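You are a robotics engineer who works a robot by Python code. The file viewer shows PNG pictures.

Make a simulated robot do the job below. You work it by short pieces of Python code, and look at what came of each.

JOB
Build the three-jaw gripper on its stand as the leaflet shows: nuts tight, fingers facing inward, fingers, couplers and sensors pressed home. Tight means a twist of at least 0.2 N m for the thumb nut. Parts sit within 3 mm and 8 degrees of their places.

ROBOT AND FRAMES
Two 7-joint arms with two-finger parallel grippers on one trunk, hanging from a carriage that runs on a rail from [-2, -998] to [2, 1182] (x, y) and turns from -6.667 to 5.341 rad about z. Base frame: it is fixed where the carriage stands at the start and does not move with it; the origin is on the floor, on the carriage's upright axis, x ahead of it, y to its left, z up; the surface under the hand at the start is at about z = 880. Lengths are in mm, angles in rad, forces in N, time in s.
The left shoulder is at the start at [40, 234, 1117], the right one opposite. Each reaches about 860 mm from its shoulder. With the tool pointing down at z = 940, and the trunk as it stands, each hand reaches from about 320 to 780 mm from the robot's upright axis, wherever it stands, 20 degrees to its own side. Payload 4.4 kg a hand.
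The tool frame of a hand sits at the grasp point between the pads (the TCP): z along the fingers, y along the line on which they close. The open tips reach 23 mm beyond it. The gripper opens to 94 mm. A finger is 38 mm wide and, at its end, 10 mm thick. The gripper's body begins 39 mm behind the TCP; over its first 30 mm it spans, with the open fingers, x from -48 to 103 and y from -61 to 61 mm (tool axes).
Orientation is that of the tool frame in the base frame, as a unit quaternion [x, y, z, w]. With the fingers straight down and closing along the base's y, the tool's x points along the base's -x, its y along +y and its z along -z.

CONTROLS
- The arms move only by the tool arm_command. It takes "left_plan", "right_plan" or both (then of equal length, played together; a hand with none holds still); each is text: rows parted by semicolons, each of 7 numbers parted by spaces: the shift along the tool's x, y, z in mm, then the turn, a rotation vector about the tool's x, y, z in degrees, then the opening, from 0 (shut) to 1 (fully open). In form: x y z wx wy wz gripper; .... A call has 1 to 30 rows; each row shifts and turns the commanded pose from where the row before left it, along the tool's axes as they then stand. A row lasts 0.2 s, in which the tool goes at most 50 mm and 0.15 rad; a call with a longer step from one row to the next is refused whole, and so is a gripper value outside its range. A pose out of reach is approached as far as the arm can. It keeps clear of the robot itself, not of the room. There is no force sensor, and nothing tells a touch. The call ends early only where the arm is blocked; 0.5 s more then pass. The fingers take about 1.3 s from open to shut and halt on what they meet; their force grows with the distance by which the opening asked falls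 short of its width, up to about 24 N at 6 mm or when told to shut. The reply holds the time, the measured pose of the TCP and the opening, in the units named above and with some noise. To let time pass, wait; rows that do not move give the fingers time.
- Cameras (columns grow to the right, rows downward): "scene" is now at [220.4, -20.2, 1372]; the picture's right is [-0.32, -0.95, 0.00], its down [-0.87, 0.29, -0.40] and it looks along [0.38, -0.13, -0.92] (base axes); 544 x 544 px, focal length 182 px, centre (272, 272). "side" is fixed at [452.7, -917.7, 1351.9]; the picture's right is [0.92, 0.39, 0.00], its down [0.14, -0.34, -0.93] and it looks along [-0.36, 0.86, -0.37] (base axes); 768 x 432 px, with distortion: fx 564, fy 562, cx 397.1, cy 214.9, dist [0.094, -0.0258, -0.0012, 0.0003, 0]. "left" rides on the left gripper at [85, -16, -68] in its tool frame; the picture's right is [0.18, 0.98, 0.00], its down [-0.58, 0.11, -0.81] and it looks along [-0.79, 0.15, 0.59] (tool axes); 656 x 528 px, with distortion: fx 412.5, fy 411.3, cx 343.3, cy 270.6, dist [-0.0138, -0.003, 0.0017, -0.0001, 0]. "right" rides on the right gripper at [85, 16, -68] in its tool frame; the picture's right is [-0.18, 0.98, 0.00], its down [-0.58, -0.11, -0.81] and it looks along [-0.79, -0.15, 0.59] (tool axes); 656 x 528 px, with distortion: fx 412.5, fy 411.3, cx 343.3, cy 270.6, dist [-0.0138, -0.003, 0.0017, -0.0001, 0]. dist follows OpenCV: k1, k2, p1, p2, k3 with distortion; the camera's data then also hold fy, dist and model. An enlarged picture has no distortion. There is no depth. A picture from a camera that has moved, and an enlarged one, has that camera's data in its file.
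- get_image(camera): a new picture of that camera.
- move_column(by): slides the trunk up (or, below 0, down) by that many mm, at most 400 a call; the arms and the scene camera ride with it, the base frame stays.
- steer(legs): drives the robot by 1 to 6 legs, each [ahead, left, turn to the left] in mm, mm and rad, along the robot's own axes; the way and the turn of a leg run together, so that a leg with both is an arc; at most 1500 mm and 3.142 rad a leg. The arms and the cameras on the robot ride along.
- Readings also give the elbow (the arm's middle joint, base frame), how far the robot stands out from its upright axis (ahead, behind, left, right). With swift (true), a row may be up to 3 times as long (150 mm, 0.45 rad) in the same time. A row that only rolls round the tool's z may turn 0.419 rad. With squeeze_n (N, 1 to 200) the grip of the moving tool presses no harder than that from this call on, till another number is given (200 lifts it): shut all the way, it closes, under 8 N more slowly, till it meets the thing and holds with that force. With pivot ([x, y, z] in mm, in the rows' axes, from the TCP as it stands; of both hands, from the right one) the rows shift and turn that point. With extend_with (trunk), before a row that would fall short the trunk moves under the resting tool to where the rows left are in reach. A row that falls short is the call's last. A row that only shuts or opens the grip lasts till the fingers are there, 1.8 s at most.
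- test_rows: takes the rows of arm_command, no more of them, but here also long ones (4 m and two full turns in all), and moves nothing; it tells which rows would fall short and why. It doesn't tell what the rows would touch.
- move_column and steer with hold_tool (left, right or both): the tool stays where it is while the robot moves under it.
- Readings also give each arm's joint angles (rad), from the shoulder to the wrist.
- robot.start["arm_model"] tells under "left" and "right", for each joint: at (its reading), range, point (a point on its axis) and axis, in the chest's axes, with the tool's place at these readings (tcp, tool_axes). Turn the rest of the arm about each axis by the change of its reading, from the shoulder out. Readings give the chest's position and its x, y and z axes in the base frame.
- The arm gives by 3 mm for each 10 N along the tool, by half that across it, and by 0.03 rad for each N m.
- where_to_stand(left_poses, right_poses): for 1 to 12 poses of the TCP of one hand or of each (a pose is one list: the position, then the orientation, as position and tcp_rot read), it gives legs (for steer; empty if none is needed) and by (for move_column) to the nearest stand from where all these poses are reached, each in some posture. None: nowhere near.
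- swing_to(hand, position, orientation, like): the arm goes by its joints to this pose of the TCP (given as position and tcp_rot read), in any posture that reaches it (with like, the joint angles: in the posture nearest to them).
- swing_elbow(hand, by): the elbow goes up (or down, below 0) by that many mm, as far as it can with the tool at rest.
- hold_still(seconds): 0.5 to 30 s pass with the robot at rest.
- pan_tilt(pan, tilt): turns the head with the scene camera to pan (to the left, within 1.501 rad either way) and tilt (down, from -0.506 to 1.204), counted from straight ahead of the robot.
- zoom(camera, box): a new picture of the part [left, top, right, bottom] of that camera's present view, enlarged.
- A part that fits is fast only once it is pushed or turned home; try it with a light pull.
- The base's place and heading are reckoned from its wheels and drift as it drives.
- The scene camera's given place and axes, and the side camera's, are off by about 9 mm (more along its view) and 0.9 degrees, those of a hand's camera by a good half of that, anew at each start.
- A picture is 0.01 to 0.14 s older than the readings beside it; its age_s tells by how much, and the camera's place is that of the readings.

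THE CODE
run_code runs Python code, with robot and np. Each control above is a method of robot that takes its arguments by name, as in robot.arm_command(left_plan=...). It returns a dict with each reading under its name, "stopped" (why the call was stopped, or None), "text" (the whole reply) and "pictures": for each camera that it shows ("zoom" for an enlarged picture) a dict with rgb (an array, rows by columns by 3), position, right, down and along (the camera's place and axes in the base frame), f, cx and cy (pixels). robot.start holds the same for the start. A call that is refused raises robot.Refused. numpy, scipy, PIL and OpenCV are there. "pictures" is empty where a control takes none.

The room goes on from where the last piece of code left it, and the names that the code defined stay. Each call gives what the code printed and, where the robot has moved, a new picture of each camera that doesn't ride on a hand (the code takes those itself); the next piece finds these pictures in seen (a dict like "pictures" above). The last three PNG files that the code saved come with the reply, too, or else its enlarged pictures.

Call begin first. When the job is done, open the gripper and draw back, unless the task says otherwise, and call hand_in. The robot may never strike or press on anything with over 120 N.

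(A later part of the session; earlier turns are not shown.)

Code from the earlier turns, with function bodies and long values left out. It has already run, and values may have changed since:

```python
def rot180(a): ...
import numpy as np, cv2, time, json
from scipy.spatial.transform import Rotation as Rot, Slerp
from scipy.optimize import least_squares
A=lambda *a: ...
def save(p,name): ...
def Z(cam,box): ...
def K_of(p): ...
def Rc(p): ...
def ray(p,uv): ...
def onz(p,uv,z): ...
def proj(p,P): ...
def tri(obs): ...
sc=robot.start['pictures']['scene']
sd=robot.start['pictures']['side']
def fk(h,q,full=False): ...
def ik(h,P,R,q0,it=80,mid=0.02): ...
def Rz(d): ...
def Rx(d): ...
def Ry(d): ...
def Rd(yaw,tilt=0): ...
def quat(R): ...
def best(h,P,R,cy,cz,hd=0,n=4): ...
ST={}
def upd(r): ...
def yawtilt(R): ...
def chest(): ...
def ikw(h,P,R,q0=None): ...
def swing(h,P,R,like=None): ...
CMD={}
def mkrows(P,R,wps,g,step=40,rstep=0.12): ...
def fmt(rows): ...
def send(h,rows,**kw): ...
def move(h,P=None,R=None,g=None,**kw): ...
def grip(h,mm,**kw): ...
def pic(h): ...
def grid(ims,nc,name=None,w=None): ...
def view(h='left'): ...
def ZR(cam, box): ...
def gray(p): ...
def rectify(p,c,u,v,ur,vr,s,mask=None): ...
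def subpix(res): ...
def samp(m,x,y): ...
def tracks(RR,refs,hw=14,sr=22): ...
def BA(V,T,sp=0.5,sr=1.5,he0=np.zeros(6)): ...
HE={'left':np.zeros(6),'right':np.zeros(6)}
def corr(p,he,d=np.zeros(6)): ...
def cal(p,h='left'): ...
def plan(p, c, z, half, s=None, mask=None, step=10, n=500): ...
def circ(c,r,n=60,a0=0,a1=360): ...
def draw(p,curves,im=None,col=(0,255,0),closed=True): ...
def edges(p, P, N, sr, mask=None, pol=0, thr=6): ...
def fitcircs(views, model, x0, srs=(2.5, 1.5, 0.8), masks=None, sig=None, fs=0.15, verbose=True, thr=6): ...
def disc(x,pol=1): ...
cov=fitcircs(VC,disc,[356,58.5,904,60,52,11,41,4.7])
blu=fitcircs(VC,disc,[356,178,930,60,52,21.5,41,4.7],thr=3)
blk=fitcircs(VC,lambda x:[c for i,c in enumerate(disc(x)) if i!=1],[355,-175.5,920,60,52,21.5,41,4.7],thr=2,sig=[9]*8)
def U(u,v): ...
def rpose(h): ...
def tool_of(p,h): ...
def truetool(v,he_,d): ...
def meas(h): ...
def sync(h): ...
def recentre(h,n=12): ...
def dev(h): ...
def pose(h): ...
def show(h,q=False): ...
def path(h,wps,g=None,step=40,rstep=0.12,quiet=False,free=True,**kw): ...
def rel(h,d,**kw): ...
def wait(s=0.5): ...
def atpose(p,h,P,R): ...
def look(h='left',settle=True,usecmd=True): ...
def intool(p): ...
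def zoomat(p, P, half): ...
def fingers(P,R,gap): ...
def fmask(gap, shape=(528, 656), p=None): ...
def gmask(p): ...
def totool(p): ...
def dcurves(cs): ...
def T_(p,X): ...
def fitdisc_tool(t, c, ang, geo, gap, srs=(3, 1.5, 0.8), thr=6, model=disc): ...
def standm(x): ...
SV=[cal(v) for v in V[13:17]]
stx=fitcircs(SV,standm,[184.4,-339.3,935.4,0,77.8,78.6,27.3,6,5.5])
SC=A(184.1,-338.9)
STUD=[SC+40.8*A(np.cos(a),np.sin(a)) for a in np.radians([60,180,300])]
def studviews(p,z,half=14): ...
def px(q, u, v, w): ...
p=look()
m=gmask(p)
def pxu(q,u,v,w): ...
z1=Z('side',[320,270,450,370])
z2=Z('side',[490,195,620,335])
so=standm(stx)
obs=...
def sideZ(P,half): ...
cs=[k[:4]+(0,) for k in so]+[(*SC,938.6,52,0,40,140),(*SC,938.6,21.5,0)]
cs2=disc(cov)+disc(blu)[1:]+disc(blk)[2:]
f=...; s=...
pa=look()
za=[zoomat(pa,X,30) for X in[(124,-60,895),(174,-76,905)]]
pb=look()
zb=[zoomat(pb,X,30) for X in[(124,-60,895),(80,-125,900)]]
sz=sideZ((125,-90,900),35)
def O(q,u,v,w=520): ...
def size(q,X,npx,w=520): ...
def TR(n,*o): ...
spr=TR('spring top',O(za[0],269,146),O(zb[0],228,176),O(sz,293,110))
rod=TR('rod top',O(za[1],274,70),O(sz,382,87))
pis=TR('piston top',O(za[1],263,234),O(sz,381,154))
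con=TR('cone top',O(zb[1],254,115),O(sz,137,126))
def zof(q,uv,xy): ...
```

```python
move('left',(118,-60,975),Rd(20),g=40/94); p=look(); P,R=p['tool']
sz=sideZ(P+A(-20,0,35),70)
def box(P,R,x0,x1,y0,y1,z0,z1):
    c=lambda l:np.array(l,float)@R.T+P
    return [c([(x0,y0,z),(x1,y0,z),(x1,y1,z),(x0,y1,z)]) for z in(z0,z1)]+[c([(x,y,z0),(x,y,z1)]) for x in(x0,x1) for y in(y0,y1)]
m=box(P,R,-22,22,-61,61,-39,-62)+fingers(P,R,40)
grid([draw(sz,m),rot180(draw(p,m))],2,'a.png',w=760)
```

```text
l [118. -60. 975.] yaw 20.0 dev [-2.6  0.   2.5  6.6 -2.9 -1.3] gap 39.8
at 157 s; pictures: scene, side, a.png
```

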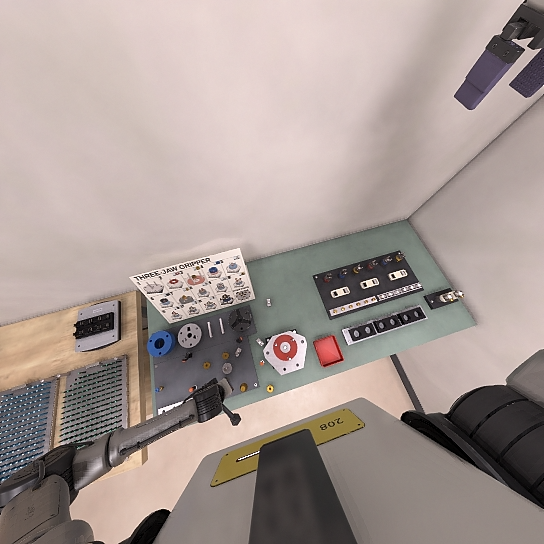

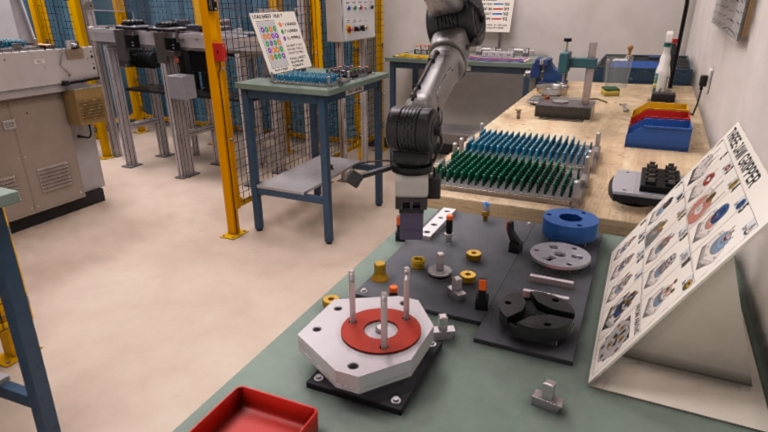

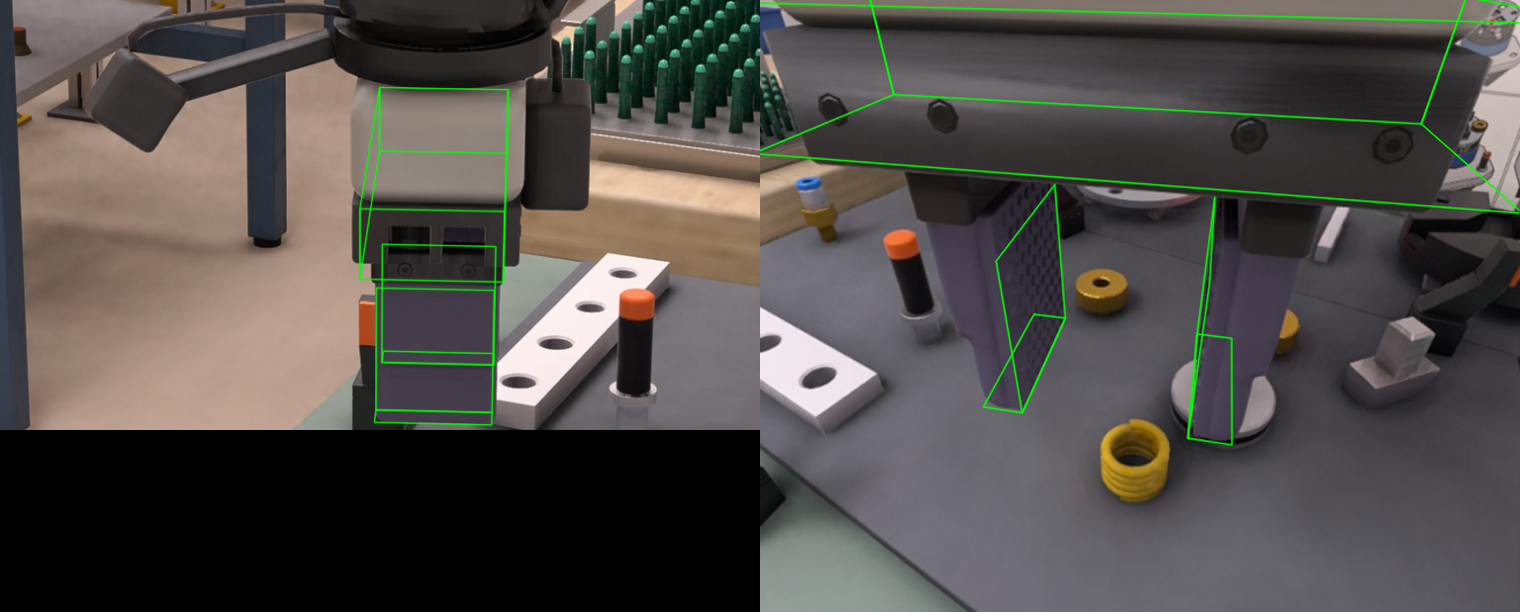

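```python
lib8 = r'''
from scipy.spatial import ConvexHull
class Solid:
    def __init__(s,pts,sharp=25,show=True):
        pts=np.array(pts,float); h=ConvexHull(pts); s.show=show; s.eq=np.unique(h.equations.round(6),axis=0); E=[]
        for i,t in enumerate(h.simplices):
            for k in range(3):
                j=h.neighbors[i,k]
                if j>i:
                    c=h.equations[i,:3]@h.equations[j,:3]
                    if c<0.99999: E.append((np.delete(t,k),i,j,c<np.cos(np.radians(sharp))))
        s.a=np.array([pts[e[0][0]] for e in E]); s.b=np.array([pts[e[0][1]] for e in E])
        s.e1=h.equations[[e[1] for e in E]]; s.e2=h.equations[[e[2] for e in E]]; s.sh=np.array([e[3] for e in E])
    def samples(s,o,ds):
        f1=s.e1[:,:3]@o+s.e1[:,3]>0; f2=s.e2[:,:3]@o+s.e2[:,3]>0; P=[];T=[]
        for i in np.where((f1^f2)|(s.sh&f1&f2))[0]:
            d=s.b[i]-s.a[i]; L=np.linalg.norm(d); n=max(1,int(L/ds))
            P.append(s.a[i]+d*((np.arange(n)+.5)/n)[:,None]); T.append(np.tile(d/L,(n,1)))
        return (np.vstack(P),np.vstack(T)) if P else (np.zeros((0,3)),np.zeros((0,3)))
    def hides(s,P,o,grow=-0.12):
        d=o-P; den=d@s.eq[:,:3].T; num=-(P@s.eq[:,:3].T+s.eq[:,3]-grow); t=num/np.where(np.abs(den)<1e-9,1e-9,den)
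        lo=np.maximum(np.where(den<0,t,-9).max(1),0); hi=np.minimum(np.where(den>=0,t,9).min(1),1); return lo<hi
class Curve:
    def __init__(s,pts,closed=True):
        p=np.array(pts,float); s.a=p if closed else p[:-1]; s.b=np.roll(p,-1,0) if closed else p[1:]; s.show=True
    def samples(s,o,ds):
        P=[];T=[]
        for a,b in zip(s.a,s.b):
            d=b-a; L=np.linalg.norm(d); n=max(1,int(L/ds)); P.append(a+d*((np.arange(n)+.5)/n)[:,None]); T.append(np.tile(d/L,(n,1)))
        return np.vstack(P),np.vstack(T)
    def hides(s,P,o,grow=0): return np.zeros(len(P),bool)
def lathe(prof,c=(0,0),n=36,show=True): return Solid(np.vstack([circ((c[0],c[1],z),r,n) for r,z in prof]),show=show)
def cyl(r,z0,z1,c=(0,0),show=True): return lathe([(r,z0),(r,z1)],c,show=show)
def ring(r,z,c=(0,0),a=(0,360)): return Curve(circ((c[0],c[1],z),r,max(24,int(r*3)),*a),a[1]-a[0]>=360)
def blk_(x0,x1,y0,y1,z0,z1,show=True): return Solid([(x,y,z) for x in(x0,x1) for y in(y0,y1) for z in(z0,z1)],show=show)
def prism(xz,w,show=True): return Solid([(x,y,z) for x,z in xz for y in(-w/2,w/2)],show=show)
def handmodel(gap):
    o=[blk_(-26,26,-50,50,-57,-39),blk_(-27,27,-50,50,-100,-57),blk_(-48,-26,-20,20,-85,-42)]
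    for s in(-1,1):
        y=s*gap/2
        o.append(Solid([(x,y+s*t,z) for x in(-19,19) for t,z in((0,23),(9,23),(11,6),(0,6))]))
        o.append(Solid([(x,y+s*t,z) for x in(-19,19) for t,z in((0,6),(13,6),(0,-39),(16,-39))]))
    return o
def vis(q,M,P,R,occ=(),ds=0.8):
    o=R.T@(q['position']-P); S=[m.samples(o,ds) for m in M if m.show]; X=np.vstack([s[0] for s in S]); T=np.vstack([s[1] for s in S]); ok=np.ones(len(X),bool)
    for m in M: ok&=~m.hides(X,o)
    W=X@R.T+P
    for M2,P2,R2 in occ:
        for m in M2: ok&=~m.hides((W-P2)@R2,R2.T@(q['position']-P2),0.5)
    ok&=(W-q['position'])@q['along']>20
    return X[ok],T[ok]
def handocc(q,h='left'):
    if 'hand' in q: return [q['hand']]
    return []
def over(q,items,im=None,col=(0,255,0),ds=0.7,r=1):
    im=q['rgb'].copy() if im is None else im
    for M,P,R in items:
        X,T=vis(q,M,A(P),R,handocc(q),ds)
        if len(X):
            for u in proj(q,X@R.T+A(P)):
                if abs(u[0])<3000 and abs(u[1])<3000: cv2.circle(im,(int(u[0]*16),int(u[1]*16)),int(16*r),col,-1,cv2.LINE_AA,4)
    return im if q.get('cam') in('side','scene') or q.get('upright') else rot180(im)
def fit(views,M,P,R,sig=(5,5,1,0,0,0),srs=(3,1.5,0.8),occ=(),thr=2.0,name='fit',ds=0.8):
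    # sig: priors for x,y,z (mm) and turns about x,y,z (deg), in the frame of the views
    P0=A(P); R0_=R; sig=A(sig); fr=sig>0; y=np.zeros(fr.sum())
    def ps(y):
        x=np.zeros(6); x[fr]=y; return P0+x[:3],Rot.from_rotvec(np.radians(x[3:])).as_matrix()@R0_
    for sr in srs:
        P,R=ps(y); ob=[]
        for q in views:
            X,T=vis(q,M,P,R,list(occ)+handocc(q),ds)
            if len(X)<3: continue
            W=X@R.T+P; v=W-q['position']; N=np.cross(v,T@R.T); N/=np.linalg.norm(N,axis=1)[:,None]+1e-9
            i,uv=edges(q,W,N,sr,None,0,thr*(1 if q['f']<700 else 0.5))
            if len(i)>2:
                d=ray(q,uv); n=np.cross(d,T[i]@R.T); n/=np.linalg.norm(n,axis=1)[:,None]+1e-9; ob.append((X[i],n,q['position']))
        def f(y):
            P,R=ps(y); return np.concatenate([np.einsum('ij,ij->i',X@R.T+P-o,n) for X,n,o in ob]+[y/sig[fr]*0.3])
        s=least_squares(f,y,loss='cauchy',f_scale=0.25*sr); y=s.x
    P,R=ps(y); e=np.abs(s.fun[:-len(y)]); 
    if name: print(name,P,'rot',np.degrees(Rot.from_matrix(R).as_rotvec()),'n',len(e),'med %.2f'%np.median(e))
    return P,R
_look0=look; _zoom0=zoomat
def look(h='left',**kw):
    p=_look0(h,**kw); p['hand']=(handmodel(ST[h+'_finger_gap']),)+p['tool']; return p
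def zoomat(p,P,half):
    q=_zoom0(p,P,half)
    if 'hand' in p: q['hand']=p['hand']
    return q
def sideat(p,P,half):
    q=sideZ(P,half); q['hand']=p['hand']; return q
I3=np.eye(3)
'''
open('/workdir/lib8.py','w').write(lib8); exec(lib8)
ZM=889.5
SPRING=[lathe([(10.5,0),(12,1.8),(12,15),(10.5,17)]),ring(8,15.5)]
SPRING[0].sh[:]=False
move('left',(118,-60,950),Rd(0)); p=look(); q=zoomat(p,(128.5,-60,898),22); s=sideat(p,(128.5,-60,905),30)
Ps,_=fit([q,s],SPRING,(128.5,-60.2,ZM),I3,sig=(5,5,1,0,0,0)); print(T_(p,Ps))
grid([over(q,[(SPRING,Ps,I3)]),over(s,[(SPRING,Ps,I3),p['hand']])],2,'a.png',w=560)
```

```text
l [118. -60. 950.] yaw 0.0 dev [-2.9 -0.3  1.4  2.  -2.  -4. ] gap 39.8  
fit [129.34 -59.31 888.3 ] rot [0. 0. 0.] n 213 med 0.19
[-13.02   1.05  63.56]
at 158 s; pictures: scene, side, a.png
```

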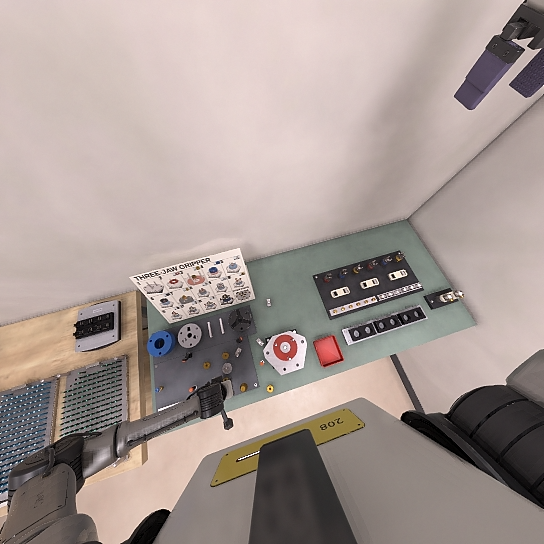

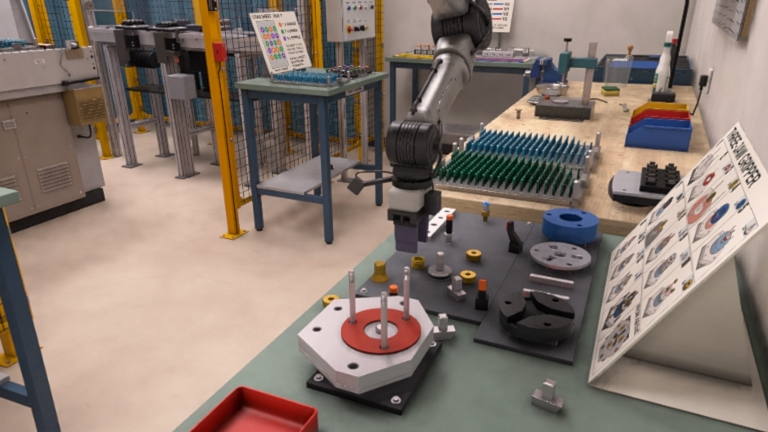

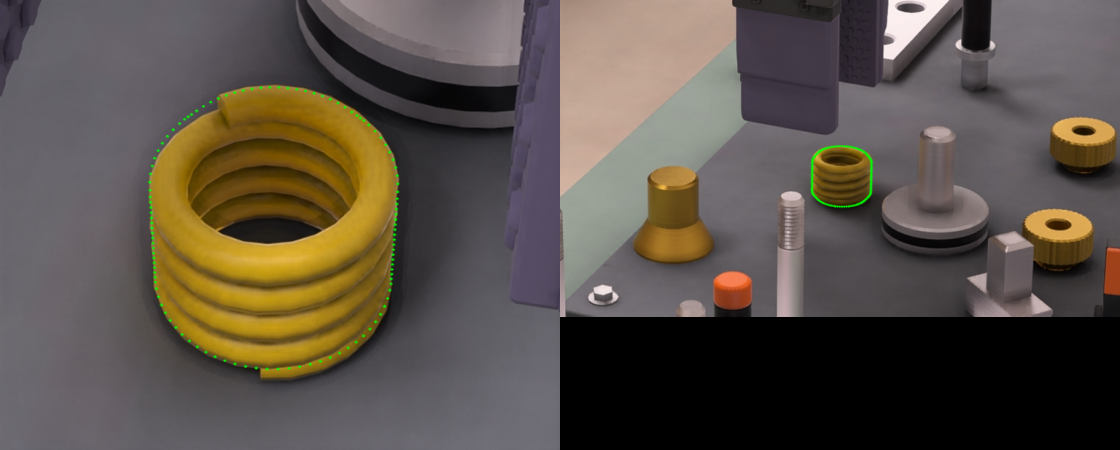

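```python
lib9 = r'''
_look1=look
def look(h='left',free=True,**kw):
    p=_look1(h,**kw)
    if free and h in CMD:
        d=dev(h); P,R=CMD[h]; Rm=tool_of(p,h)[1]; rv=Rot.from_matrix(Rm@R.T).as_rotvec()
        CMD[h]=(P+0.6*d[:3],Rot.from_rotvec(0.4*rv).as_matrix()@R)
    return p
def T_(p,X): P,R=p['tool']; return R.T@(A(X)-P)
def shift_to(p,X,want,h='left',R=None,**kw):
    # move so that world point X (as seen in p) comes to lie at tool point want
    P,Rn=p['tool']; R2=pose(h)[1] if R is None else R; Rw=R2@pose(h)[1].T@Rn
    return move(h,pose(h)[0]+(A(X)-Rw@A(want)-P),R2,**kw)
def overhand(q):
    q2=dict(q); M=q2.pop('hand'); return over(q2,[M],col=(255,255,0),ds=1.5)
'''
open('/workdir/lib9.py','w').write(lib9); exec(lib9)
shift_to(p,Ps,(-10.3,0,31),step=12); p=look(); q=zoomat(p,Ps+A(0,0,8),22)
Ps2,_=fit([q],SPRING,Ps,I3,sig=(3,3,1,0,0,0)); print(T_(p,Ps2))
grip('left',0,squeeze_n=10); rel('left',(0,0,25),step=10)
p=look(); Pt=T_(p,Ps2+A(0,0,25)); q=zoomat(p,Ps+A(0,0,33),22); s=sideat(p,Ps+A(0,0,40),30)
Ps3,R3=fit([q,s],SPRING,Ps2+A(0,0,25),I3,sig=(3,3,2,3,3,0)); print(T_(p,Ps3))
grid([over(q,[(SPRING,Ps3,R3)]),over(s,[(SPRING,Ps3,R3)],overhand(s))],2,'a.png',w=560)
```

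```text
l [120.82 -58.83 917.45] yaw 0.0 dev [-1.7  0.   1.4  4.  -4.  -2. ] gap 39.8  
fit [129.55 -59.18 888.89] rot [0. 0. 0.] n 111 med 0.11
[-9.85 -0.37 29.19]
gap 22.5
l [119.85 -58.85 942.92] yaw -0.0 dev [-2.5  0.2 -1.3  3.4 -2.7 -1.3] gap 22.5  
fit [128.17 -60.82 912.73] rot [-2.61  1.15  0.  ] n 118 med 0.19
[-10.01  -2.14  29.96]
at 163 s; pictures: scene, side, a.png
```

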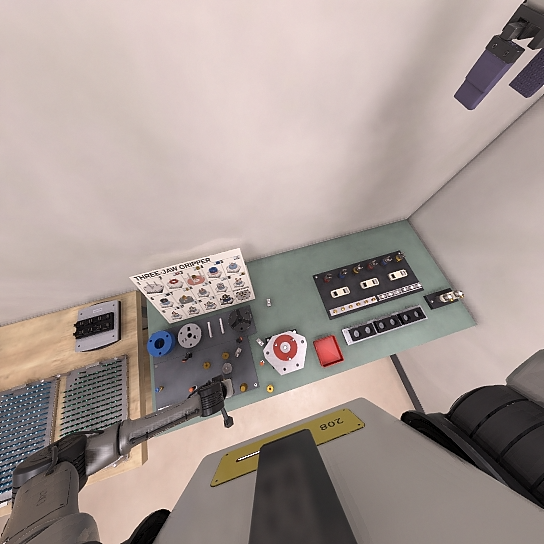

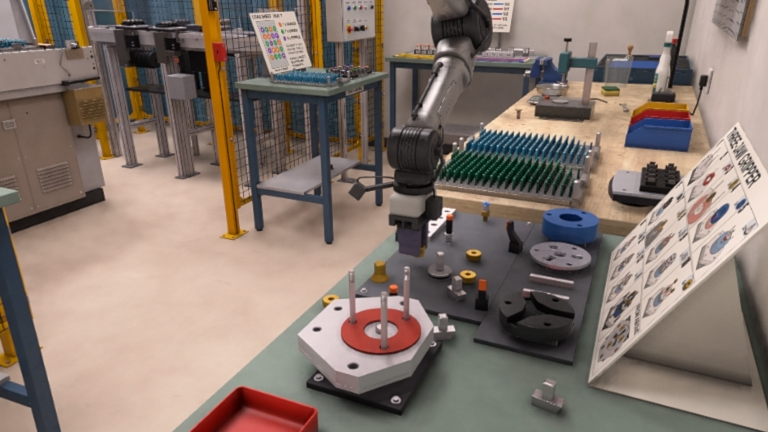

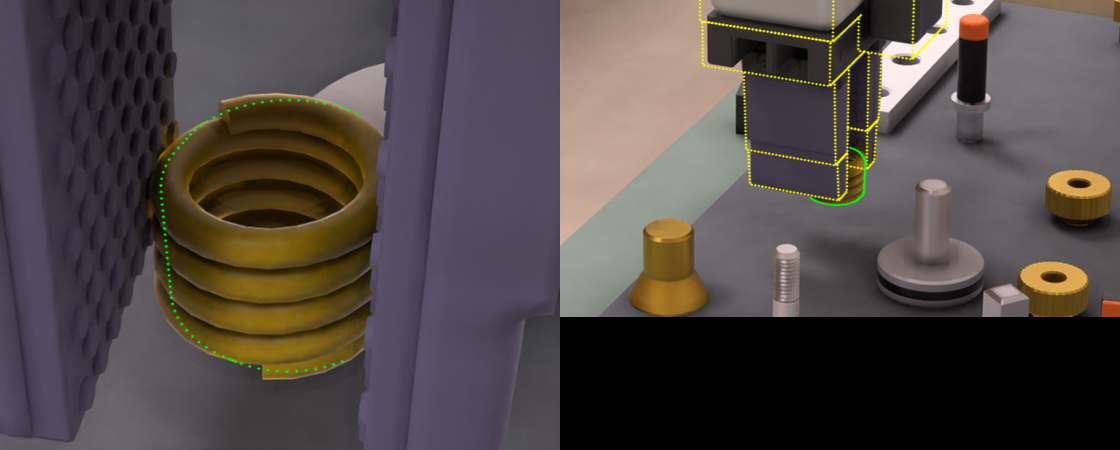

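```python
SPt=A(-9.9,-0.4,29.3); Rg=Rd(0); Pg=A(*SC,0)-Rg@SPt*A(1,1,0)
path('left',[((119,-59,1060),None),((Pg[0],Pg[1],1060),Rg)],step=35)
move('left',(Pg[0],Pg[1],1020),step=15); p=look()
STUDS=[lathe([(3.4,938),(3.4,1014.2),(2.6,1015)],s-SC) for s in STUD]
BOSS=[lathe([(6.8,935.6),(6.8,940.8),(5.6,942)])]
STAND=STUDS+BOSS+[ring(21.5,939.9),ring(52,939.9)]
q=zoomat(p,(*SC,950),45)
Pst,_=fit([q],STAND,(*SC,0),I3,sig=(3,3,1,0,0,0),occ=[(SPRING,p['tool'][0]+Rg@SPt,I3)]); print(T_(p,Pst))
s=sideat(p,(*SC,1000),60)
grid([over(q,[(STAND,Pst,I3)]),over(s,[(STAND,Pst,I3)],overhand(s))],2,'a.png',w=620)
```

```text
l [ 174.2 -338.5 1060. ] yaw 0.0 dev [-0.7 -2.7  0.2 -2.   0.  -2. ] gap 22.5  
l [ 174.2 -338.5 1020. ] yaw 0.0 dev [ 0.8 -1.2 -1.1 -2.   0.  -2. ] gap 22.5  
fit [ 184.19 -338.53    0.14] rot [0. 0. 0.] n 619 med 0.31
[  -9.36    2.5  1019.16]
at 168 s; pictures: scene, side, a.png
```

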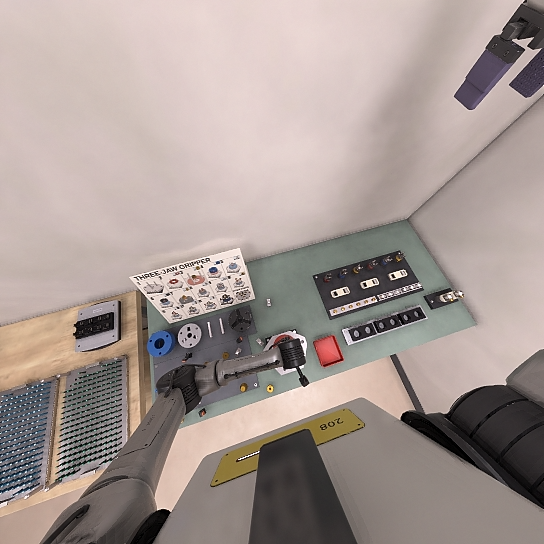

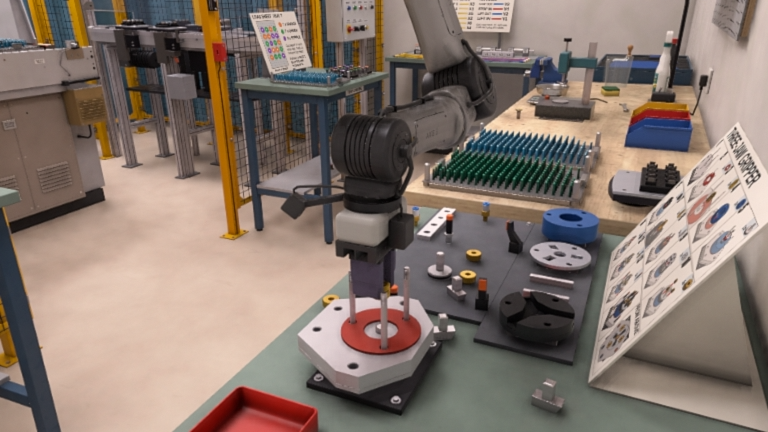

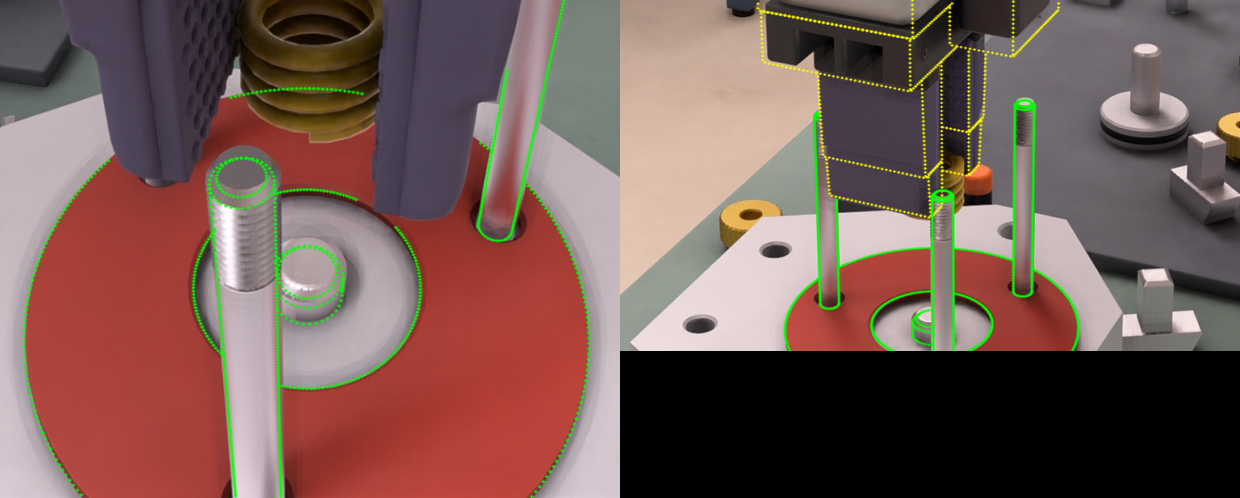

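```python
ZS=1016
STUDS=[lathe([(3.55,938),(3.55,1015.1),(2.7,ZS)],s-SC) for s in STUD]
BOSS=[lathe([(7,935.6),(7,942.2),(5.7,943.5)])]
STAND=STUDS+BOSS+[ring(21.6,940),ring(52,939.9,a=(-80,80))]
shift_to(p,(*Pst[:2],935.6),(SPt[0],SPt[1],44),step=12); p=look()
q=zoomat(p,(*SC,950),28)
Pst,_=fit([q,p],STAND,(*SC,0),I3,sig=(3,3,1,0,0,0),occ=[(SPRING,p['tool'][0]+Rg@SPt,I3)]); print(T_(p,Pst+A(0,0,935.6)))
s=sideat(p,(*SC,985),45)
grid([over(q,[(STAND,Pst,I3)]),overhand(s)],2,'a.png',w=620)
```

```text
l [ 174.17 -337.92  979.74] yaw -0.0 dev [-0.4  0.6  1.5 -3.2  0.  -1.4] gap 22.5  
fit [ 183.75 -339.25    0.76] rot [0. 0. 0.] n 673 med 0.22
[-9.8  -1.58 44.07]
at 169 s; pictures: scene, side, a.png
```

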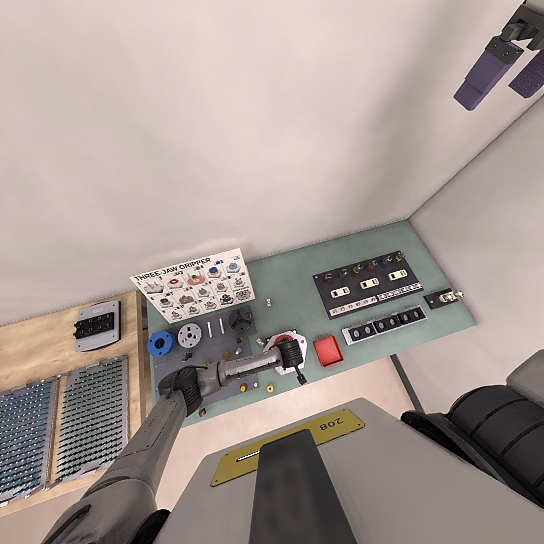

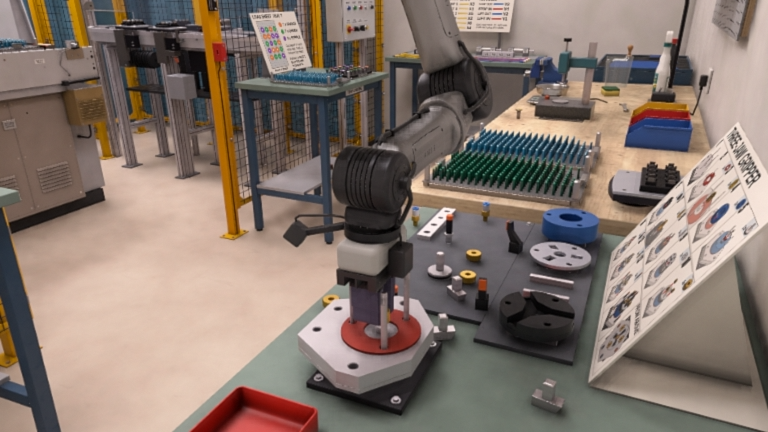

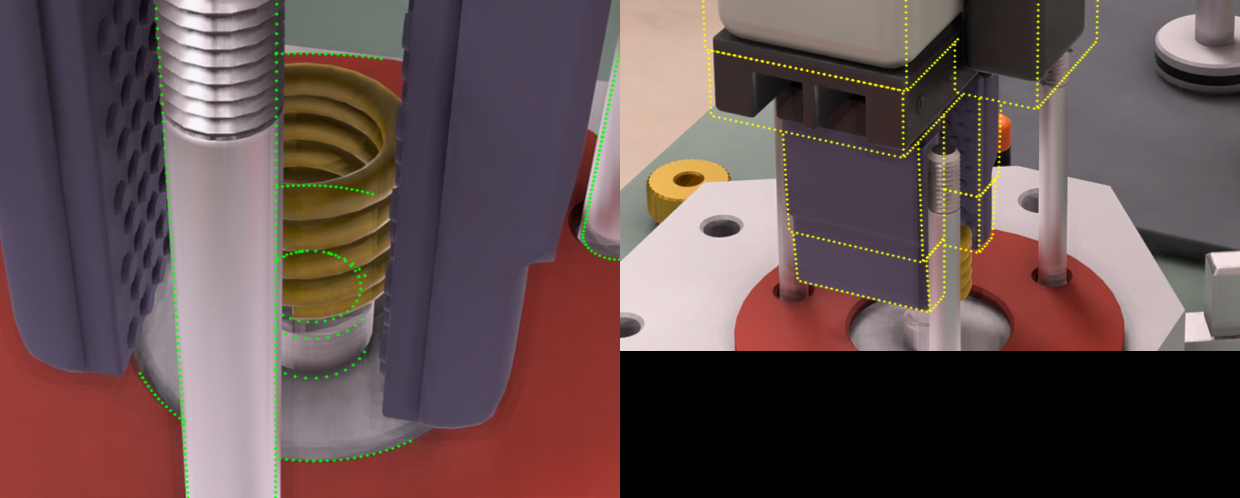

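```python
def chk(occ=[]):
    p=look(free=False); q=zoomat(p,(*SC,950),28)
    Pst,_=fit([q,p],STAND,(*SC,0),I3,sig=(3,3,1,0,0,0),occ=occ,name=None); print('stand in tool',T_(p,Pst+A(0,0,935.6)),'dev',dev('left')); return p,q
rel('left',(0,-0.6,-5),step=2.5); p,q=chk()
rel('left',(0,0,-5),step=2,free=False); p,q2=chk()
s=sideat(p,(*SC,985),45)
grid([rot180(q['rgb']),rot180(q2['rgb']),s],3,'a.png',w=500)
```

```text
l [ 174.05 -338.23  975.3 ] yaw -0.1 dev [-0.3 -0.7  0.3 -2.6 -0.8 -1.1] gap 22.5  
stand in tool [-9.27 -1.04 40.1 ] dev [-0.14 -0.16  1.32 -0.86  2.19 -1.3 ]
l [ 174.05 -338.23  970.3 ] yaw -0.1 dev [-0.4 -0.9  5.2 -4.6  3.2 -1.1] gap 22.5  
stand in tool [-9.63 -0.54 39.98] dev [-0.56 -1.16  5.33 -7.05  4.17  0.36]
at 172 s; pictures: scene, side, a.png
```

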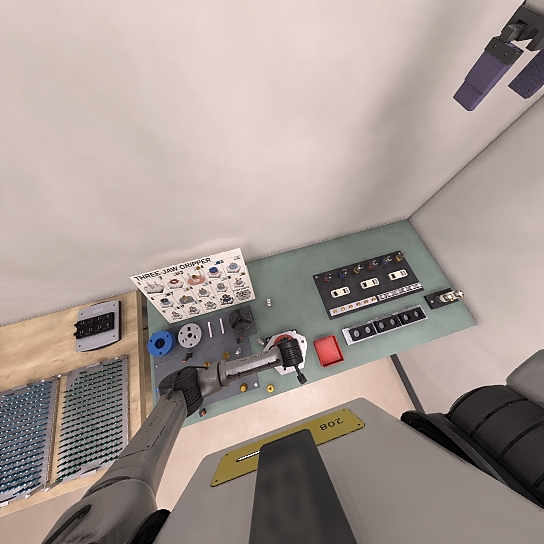

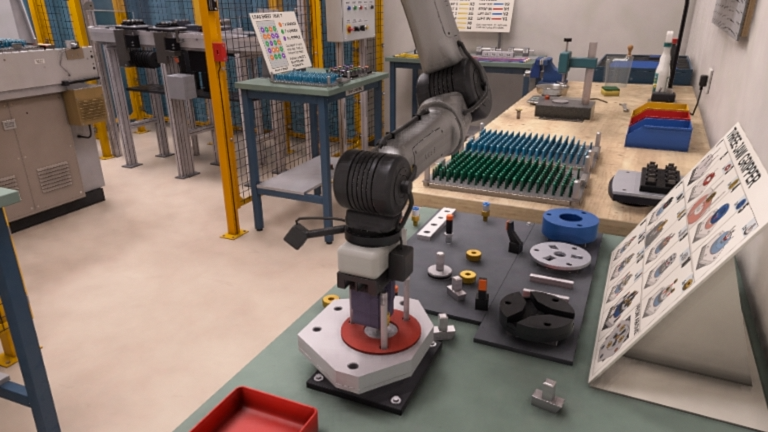

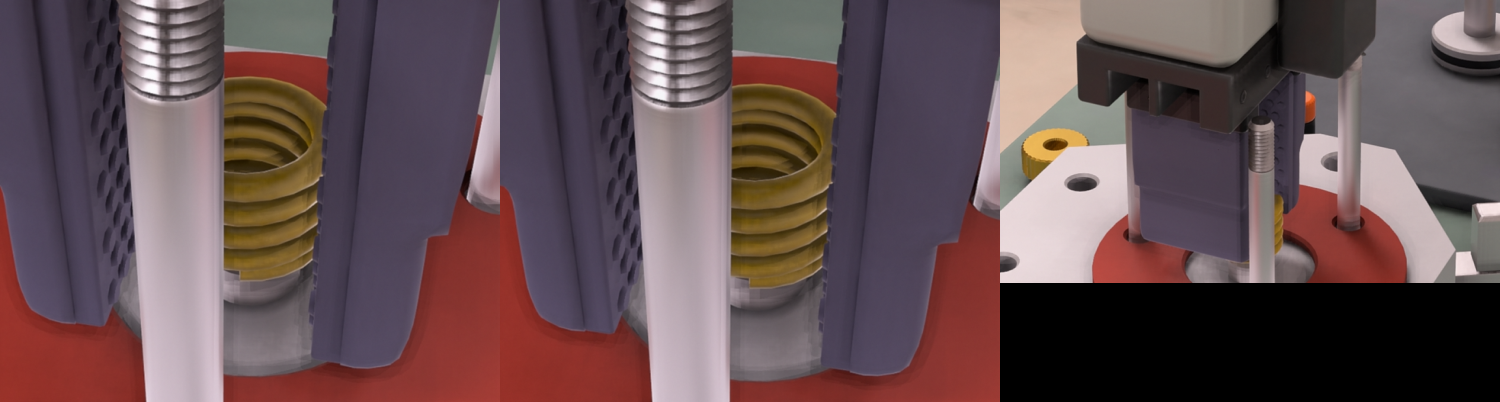

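```python
rel('left',(0,0,5),step=2.5,free=False); p,q=chk()
grip('left',28); wait(0.5); p,q2=chk()
rel('left',(0,0,40),step=15); p=look(); q3=zoomat(p,(*SC,945),25)
s=sideat(p,(*SC,950),30)
grid([rot180(q2['rgb']),rot180(q3['rgb']),s],3,'a.png',w=500)
```

```text
l [ 174.05 -338.23  975.3 ] yaw -0.1 dev [-0.4 -1.   0.2 -6.6  3.2 -1.1] gap 22.5  
stand in tool [-9.61 -0.53 39.98] dev [-0.52 -1.16  0.33 -7.09  4.24  0.37]
gap 27.8
stand in tool [-9.63 -0.91 40.13] dev [-0.74 -0.7   0.42 -2.45  4.94 -0.62]
l [ 174.05 -338.23 1015.3 ] yaw -0.1 dev [-0.6 -0.3 -1.2 -0.6  3.2  0.9] gap 27.8
at 176 s; pictures: scene, side, a.png
```

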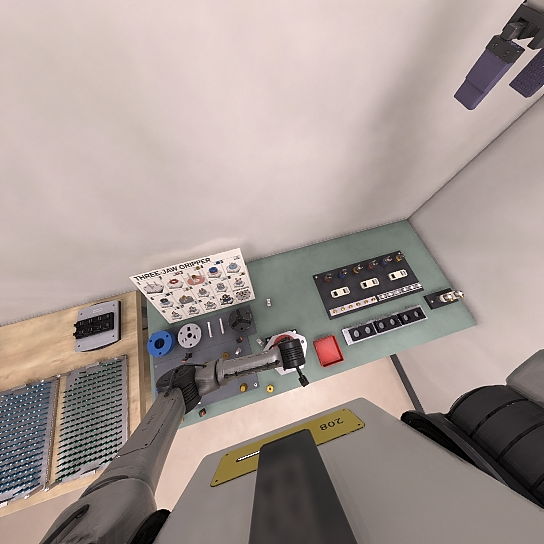

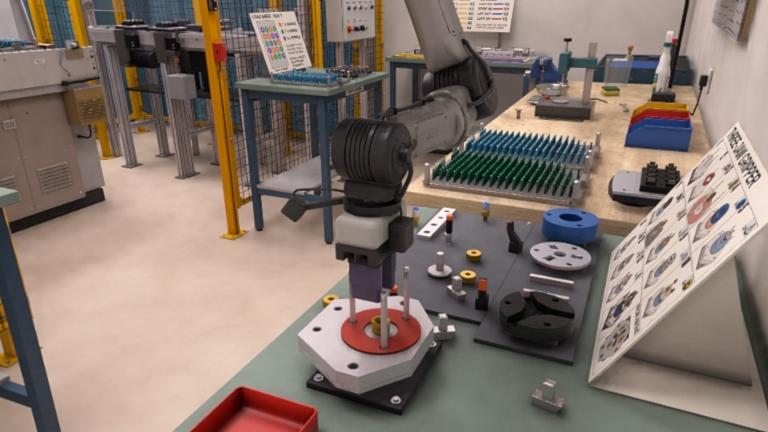

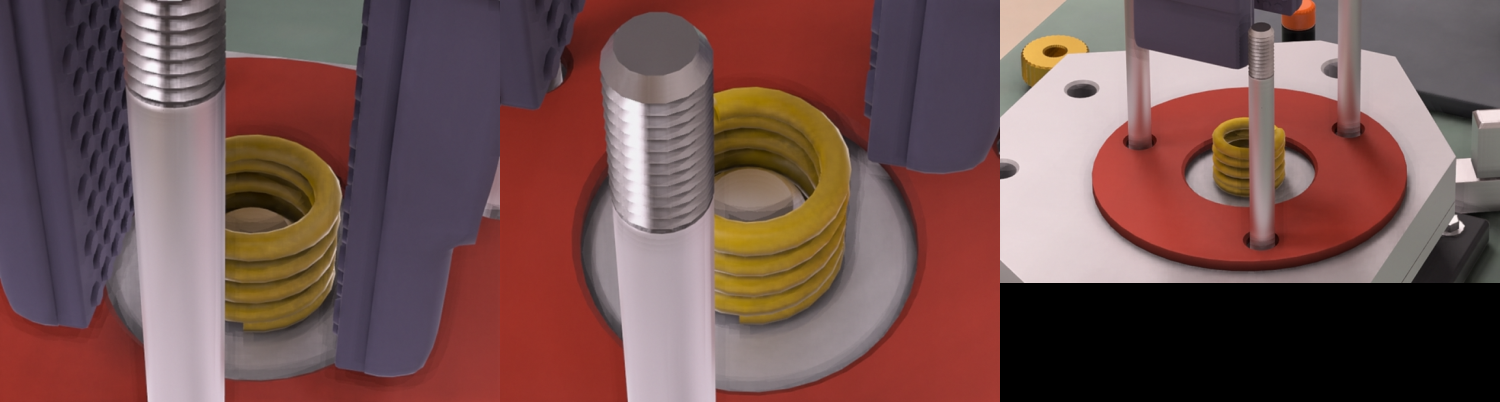

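```python
print('device corner',onz(sc,(100,252),930),onz(sc,(95,320),930),'wood edge',onz(sc,(135,300),885))
def discmodel(h,ri,chamf=5.45):
    o=[cyl(52,-h,0)]+[ring(chamf,0,40.8*A(np.cos(a),np.sin(a))) for a in np.radians([60,180,300])]
    return o+([ring(ri,0)] if ri else [])
BLUE=discmodel(34.3,22.3)
rel('left',(0,0,45),quiet=True)
path('left',[((300,0,1060),Rd(-50)),((386,176.6,1010),Rd(-90))],g=52/94)
move('left',(386,176.6,975),step=20); p=look()
Pb,Rb=fit([p],BLUE,blu[:3],I3,sig=(5,5,2,0,0,3)); print(T_(p,Pb))
q=zoomat(p,Pb,45)
grid([over(p,[(BLUE,Pb,Rb)]),over(q,[(BLUE,Pb,Rb)])],2,'a.png')
```

```text
device corner [609.55 352.45 930.  ] [416.64 356.74 930.  ] wood edge [459.17 294.16 885.  ]
l [ 386.   176.6 1010. ] yaw -90.0 dev [ 2.1  1.3  2.1  4.2 -4.2 -1.4] gap 51.7  
l [386.  176.6 975. ] yaw -90.0 dev [ 0.1  0.2  3.   2.8 -5.7 -1.4] gap 51.7  
fit [354.24 176.83 933.81] rot [0.   0.   0.22] n 498 med 0.12
[ -0.35 -32.86  44.09]
at 182 s; pictures: scene, side, a.png
```

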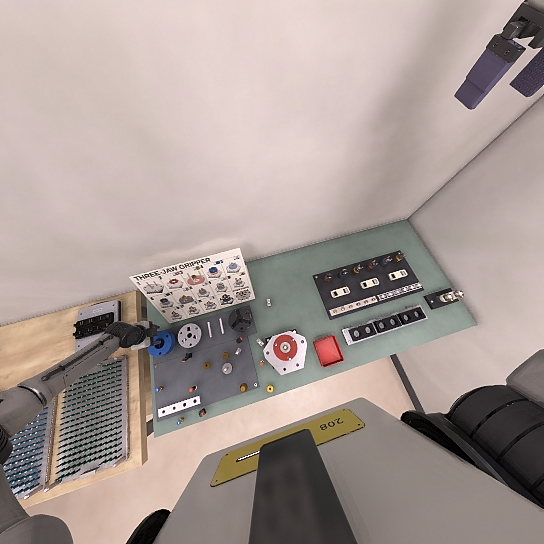

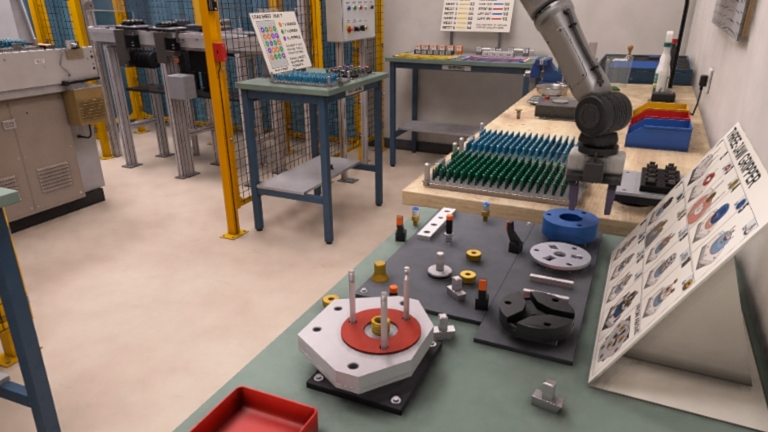

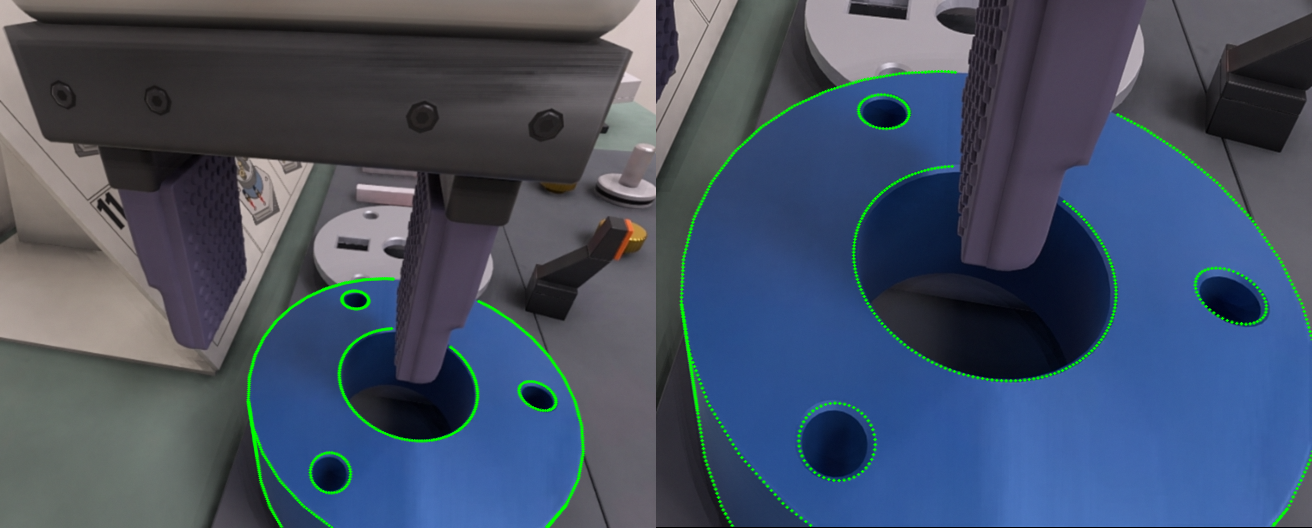

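```python
def inhand(M,Pw,Rw,sig=(3,3,2,3,3,3),half=45,h='left',zc=None,**kw):
    p=look(h); q=zoomat(p,A(Pw) if zc is None else zc,half)
    P,R=fit([p,q],M,Pw,Rw,sig=sig,**kw); Pt=T_(p,P); Rt=p['tool'][1].T@R; print('in tool',Pt); return p,q,P,R,Pt,Rt
shift_to(p,Pb,(0,-31.8,8),R=Rd(-90),step=12)
p,q,P,R,Pt,Rt=inhand(BLUE,Pb,Rb,sig=(3,3,2,0,0,2))
grip('left',0,squeeze_n=200); rel('left',(0,0,15),step=5)
p,q,P,R,BPt,BRt=inhand(BLUE,P+A(0,0,15),R)
s=sideat(p,P,50)
grid([over(p,[(BLUE,P,R)]),over(s,[(BLUE,P,R)])],2,'a.png',w=600)
```

```text
l [385.67 176.66 940.68] yaw -90.0 dev [ 1.   1.1  0.2 -0.   2.8 -0. ] gap 51.7  
fit [355.37 177.12 933.43] rot [ 0.    0.   -0.54] n 1107 med 0.10
in tool [  0.88 -31.16   7.78]
gap 40.7
l [386.37 176.34 956.08] yaw -90.0 dev [ 0.8  0.3 -2.3  2.9 -3.   1. ] gap 40.7  
fit [354.49 174.95 945.62] rot [-0.01 -0.34  0.69] n 1119 med 0.10
in tool [ -0.34 -31.82   7.78]
at 193 s; pictures: scene, side, a.png
```

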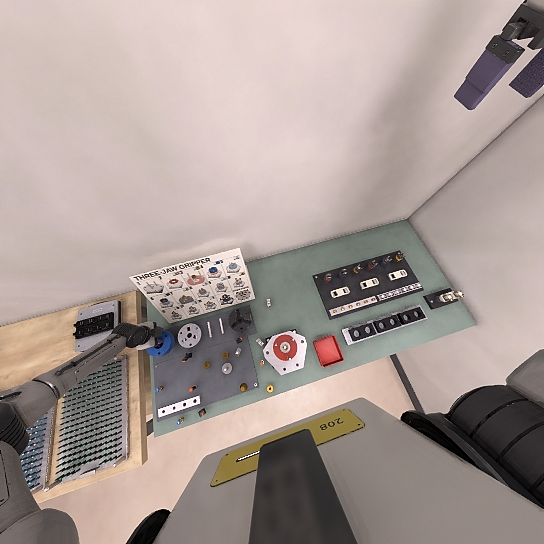

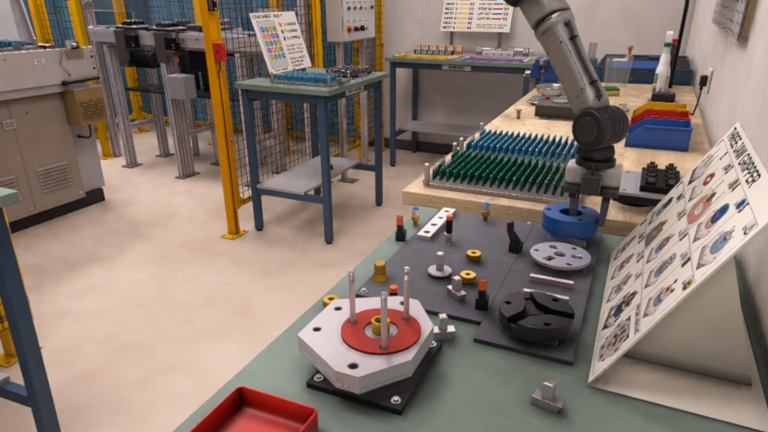

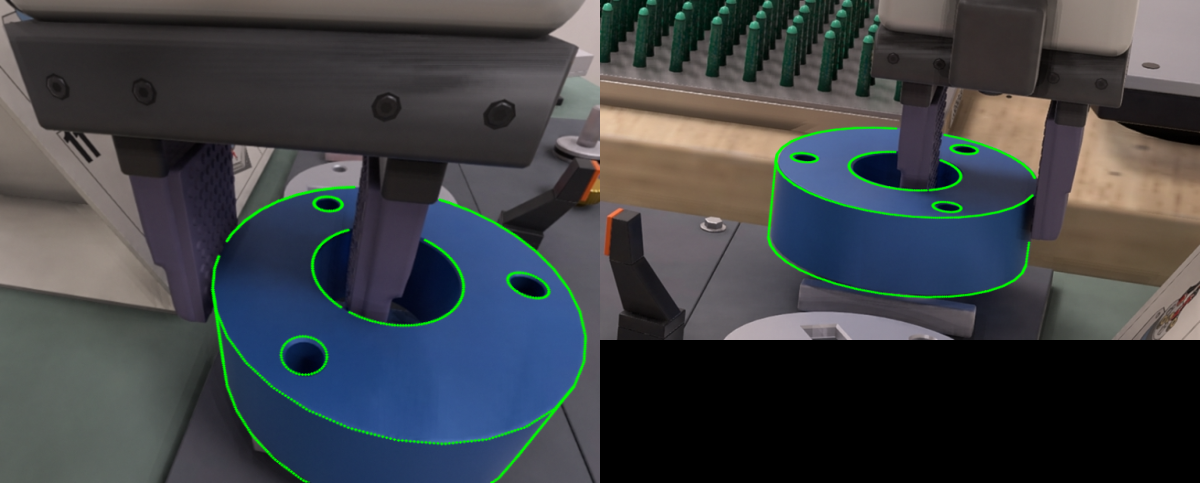

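```python
for i,l in [(0,[(267,296),(388,312),(480,442),(145,386),(156,352)]),(1,[(977,274),(1072,270),(1104,292),(1174,427),(838,446),(882,334)]),(2,[(477,997),(199,931),(241,818),(314,768),(356,773)]),(3,[(1045,789),(867,926),(881,822)])]:
    print(onz(SV[i],[U(*u) for u in l],935.6)[:,:2]-SC)
def place_R(Rt,yaw=0): return Rz(yaw)@Rt.T
Rg=place_R(BRt,-0.2); Pg=A(*SC,1022+34.3)-Rg@BPt; print(Pg,yawtilt(Rg))
path('left',[((380,170,1040),None),((300,-100,1095),None),((Pg[0],Pg[1],1095),Rg)],step=30)
move('left',Pg,step=12); p=look(); P,R=p['tool']
s=sideat(p,(*SC,1000),70)
grid([rot180(p['rgb']),over(s,[(BLUE,P+R@BPt,R@BRt),(STUDS,(*SC,0),I3)])],2,'a.png',w=700)
```

```text
[[ 58.26  38.51]
 [ 58.22 -41.92]
 [-13.82 -94.1 ]
 [-14.46  93.66]
 [  7.11  96.23]]
[[ 56.77 -39.32]
 [ 14.56 -92.8 ]
 [-13.03 -93.24]
 [-93.96 -45.81]
 [ 13.53  94.05]
 [ 57.96  39.52]]
[[-95.04  47.34]
 [ 57.9   39.28]
 [ 57.01 -41.  ]
 [ 15.44 -94.33]
 [-16.45 -94.07]]
[[ -95.44  -48.22]
 [  54.54  -45.71]
 [   9.18 -102.27]]
[ 215.93 -339.01 1064.03] (np.float64(-90.82307010516284), array([-0., -0., -1.]))
l [ 215.93 -339.01 1095.  ] yaw -90.8 dev [-2.3  2.6 -0.3  2.2  2.7  0.2] gap 40.6  
l [ 215.93 -339.01 1064.03] yaw -90.8 dev [-0.3  1.9 -0.1  0.8  4.1  0.2] gap 40.6
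at 202 s; pictures: scene, side, a.png
```

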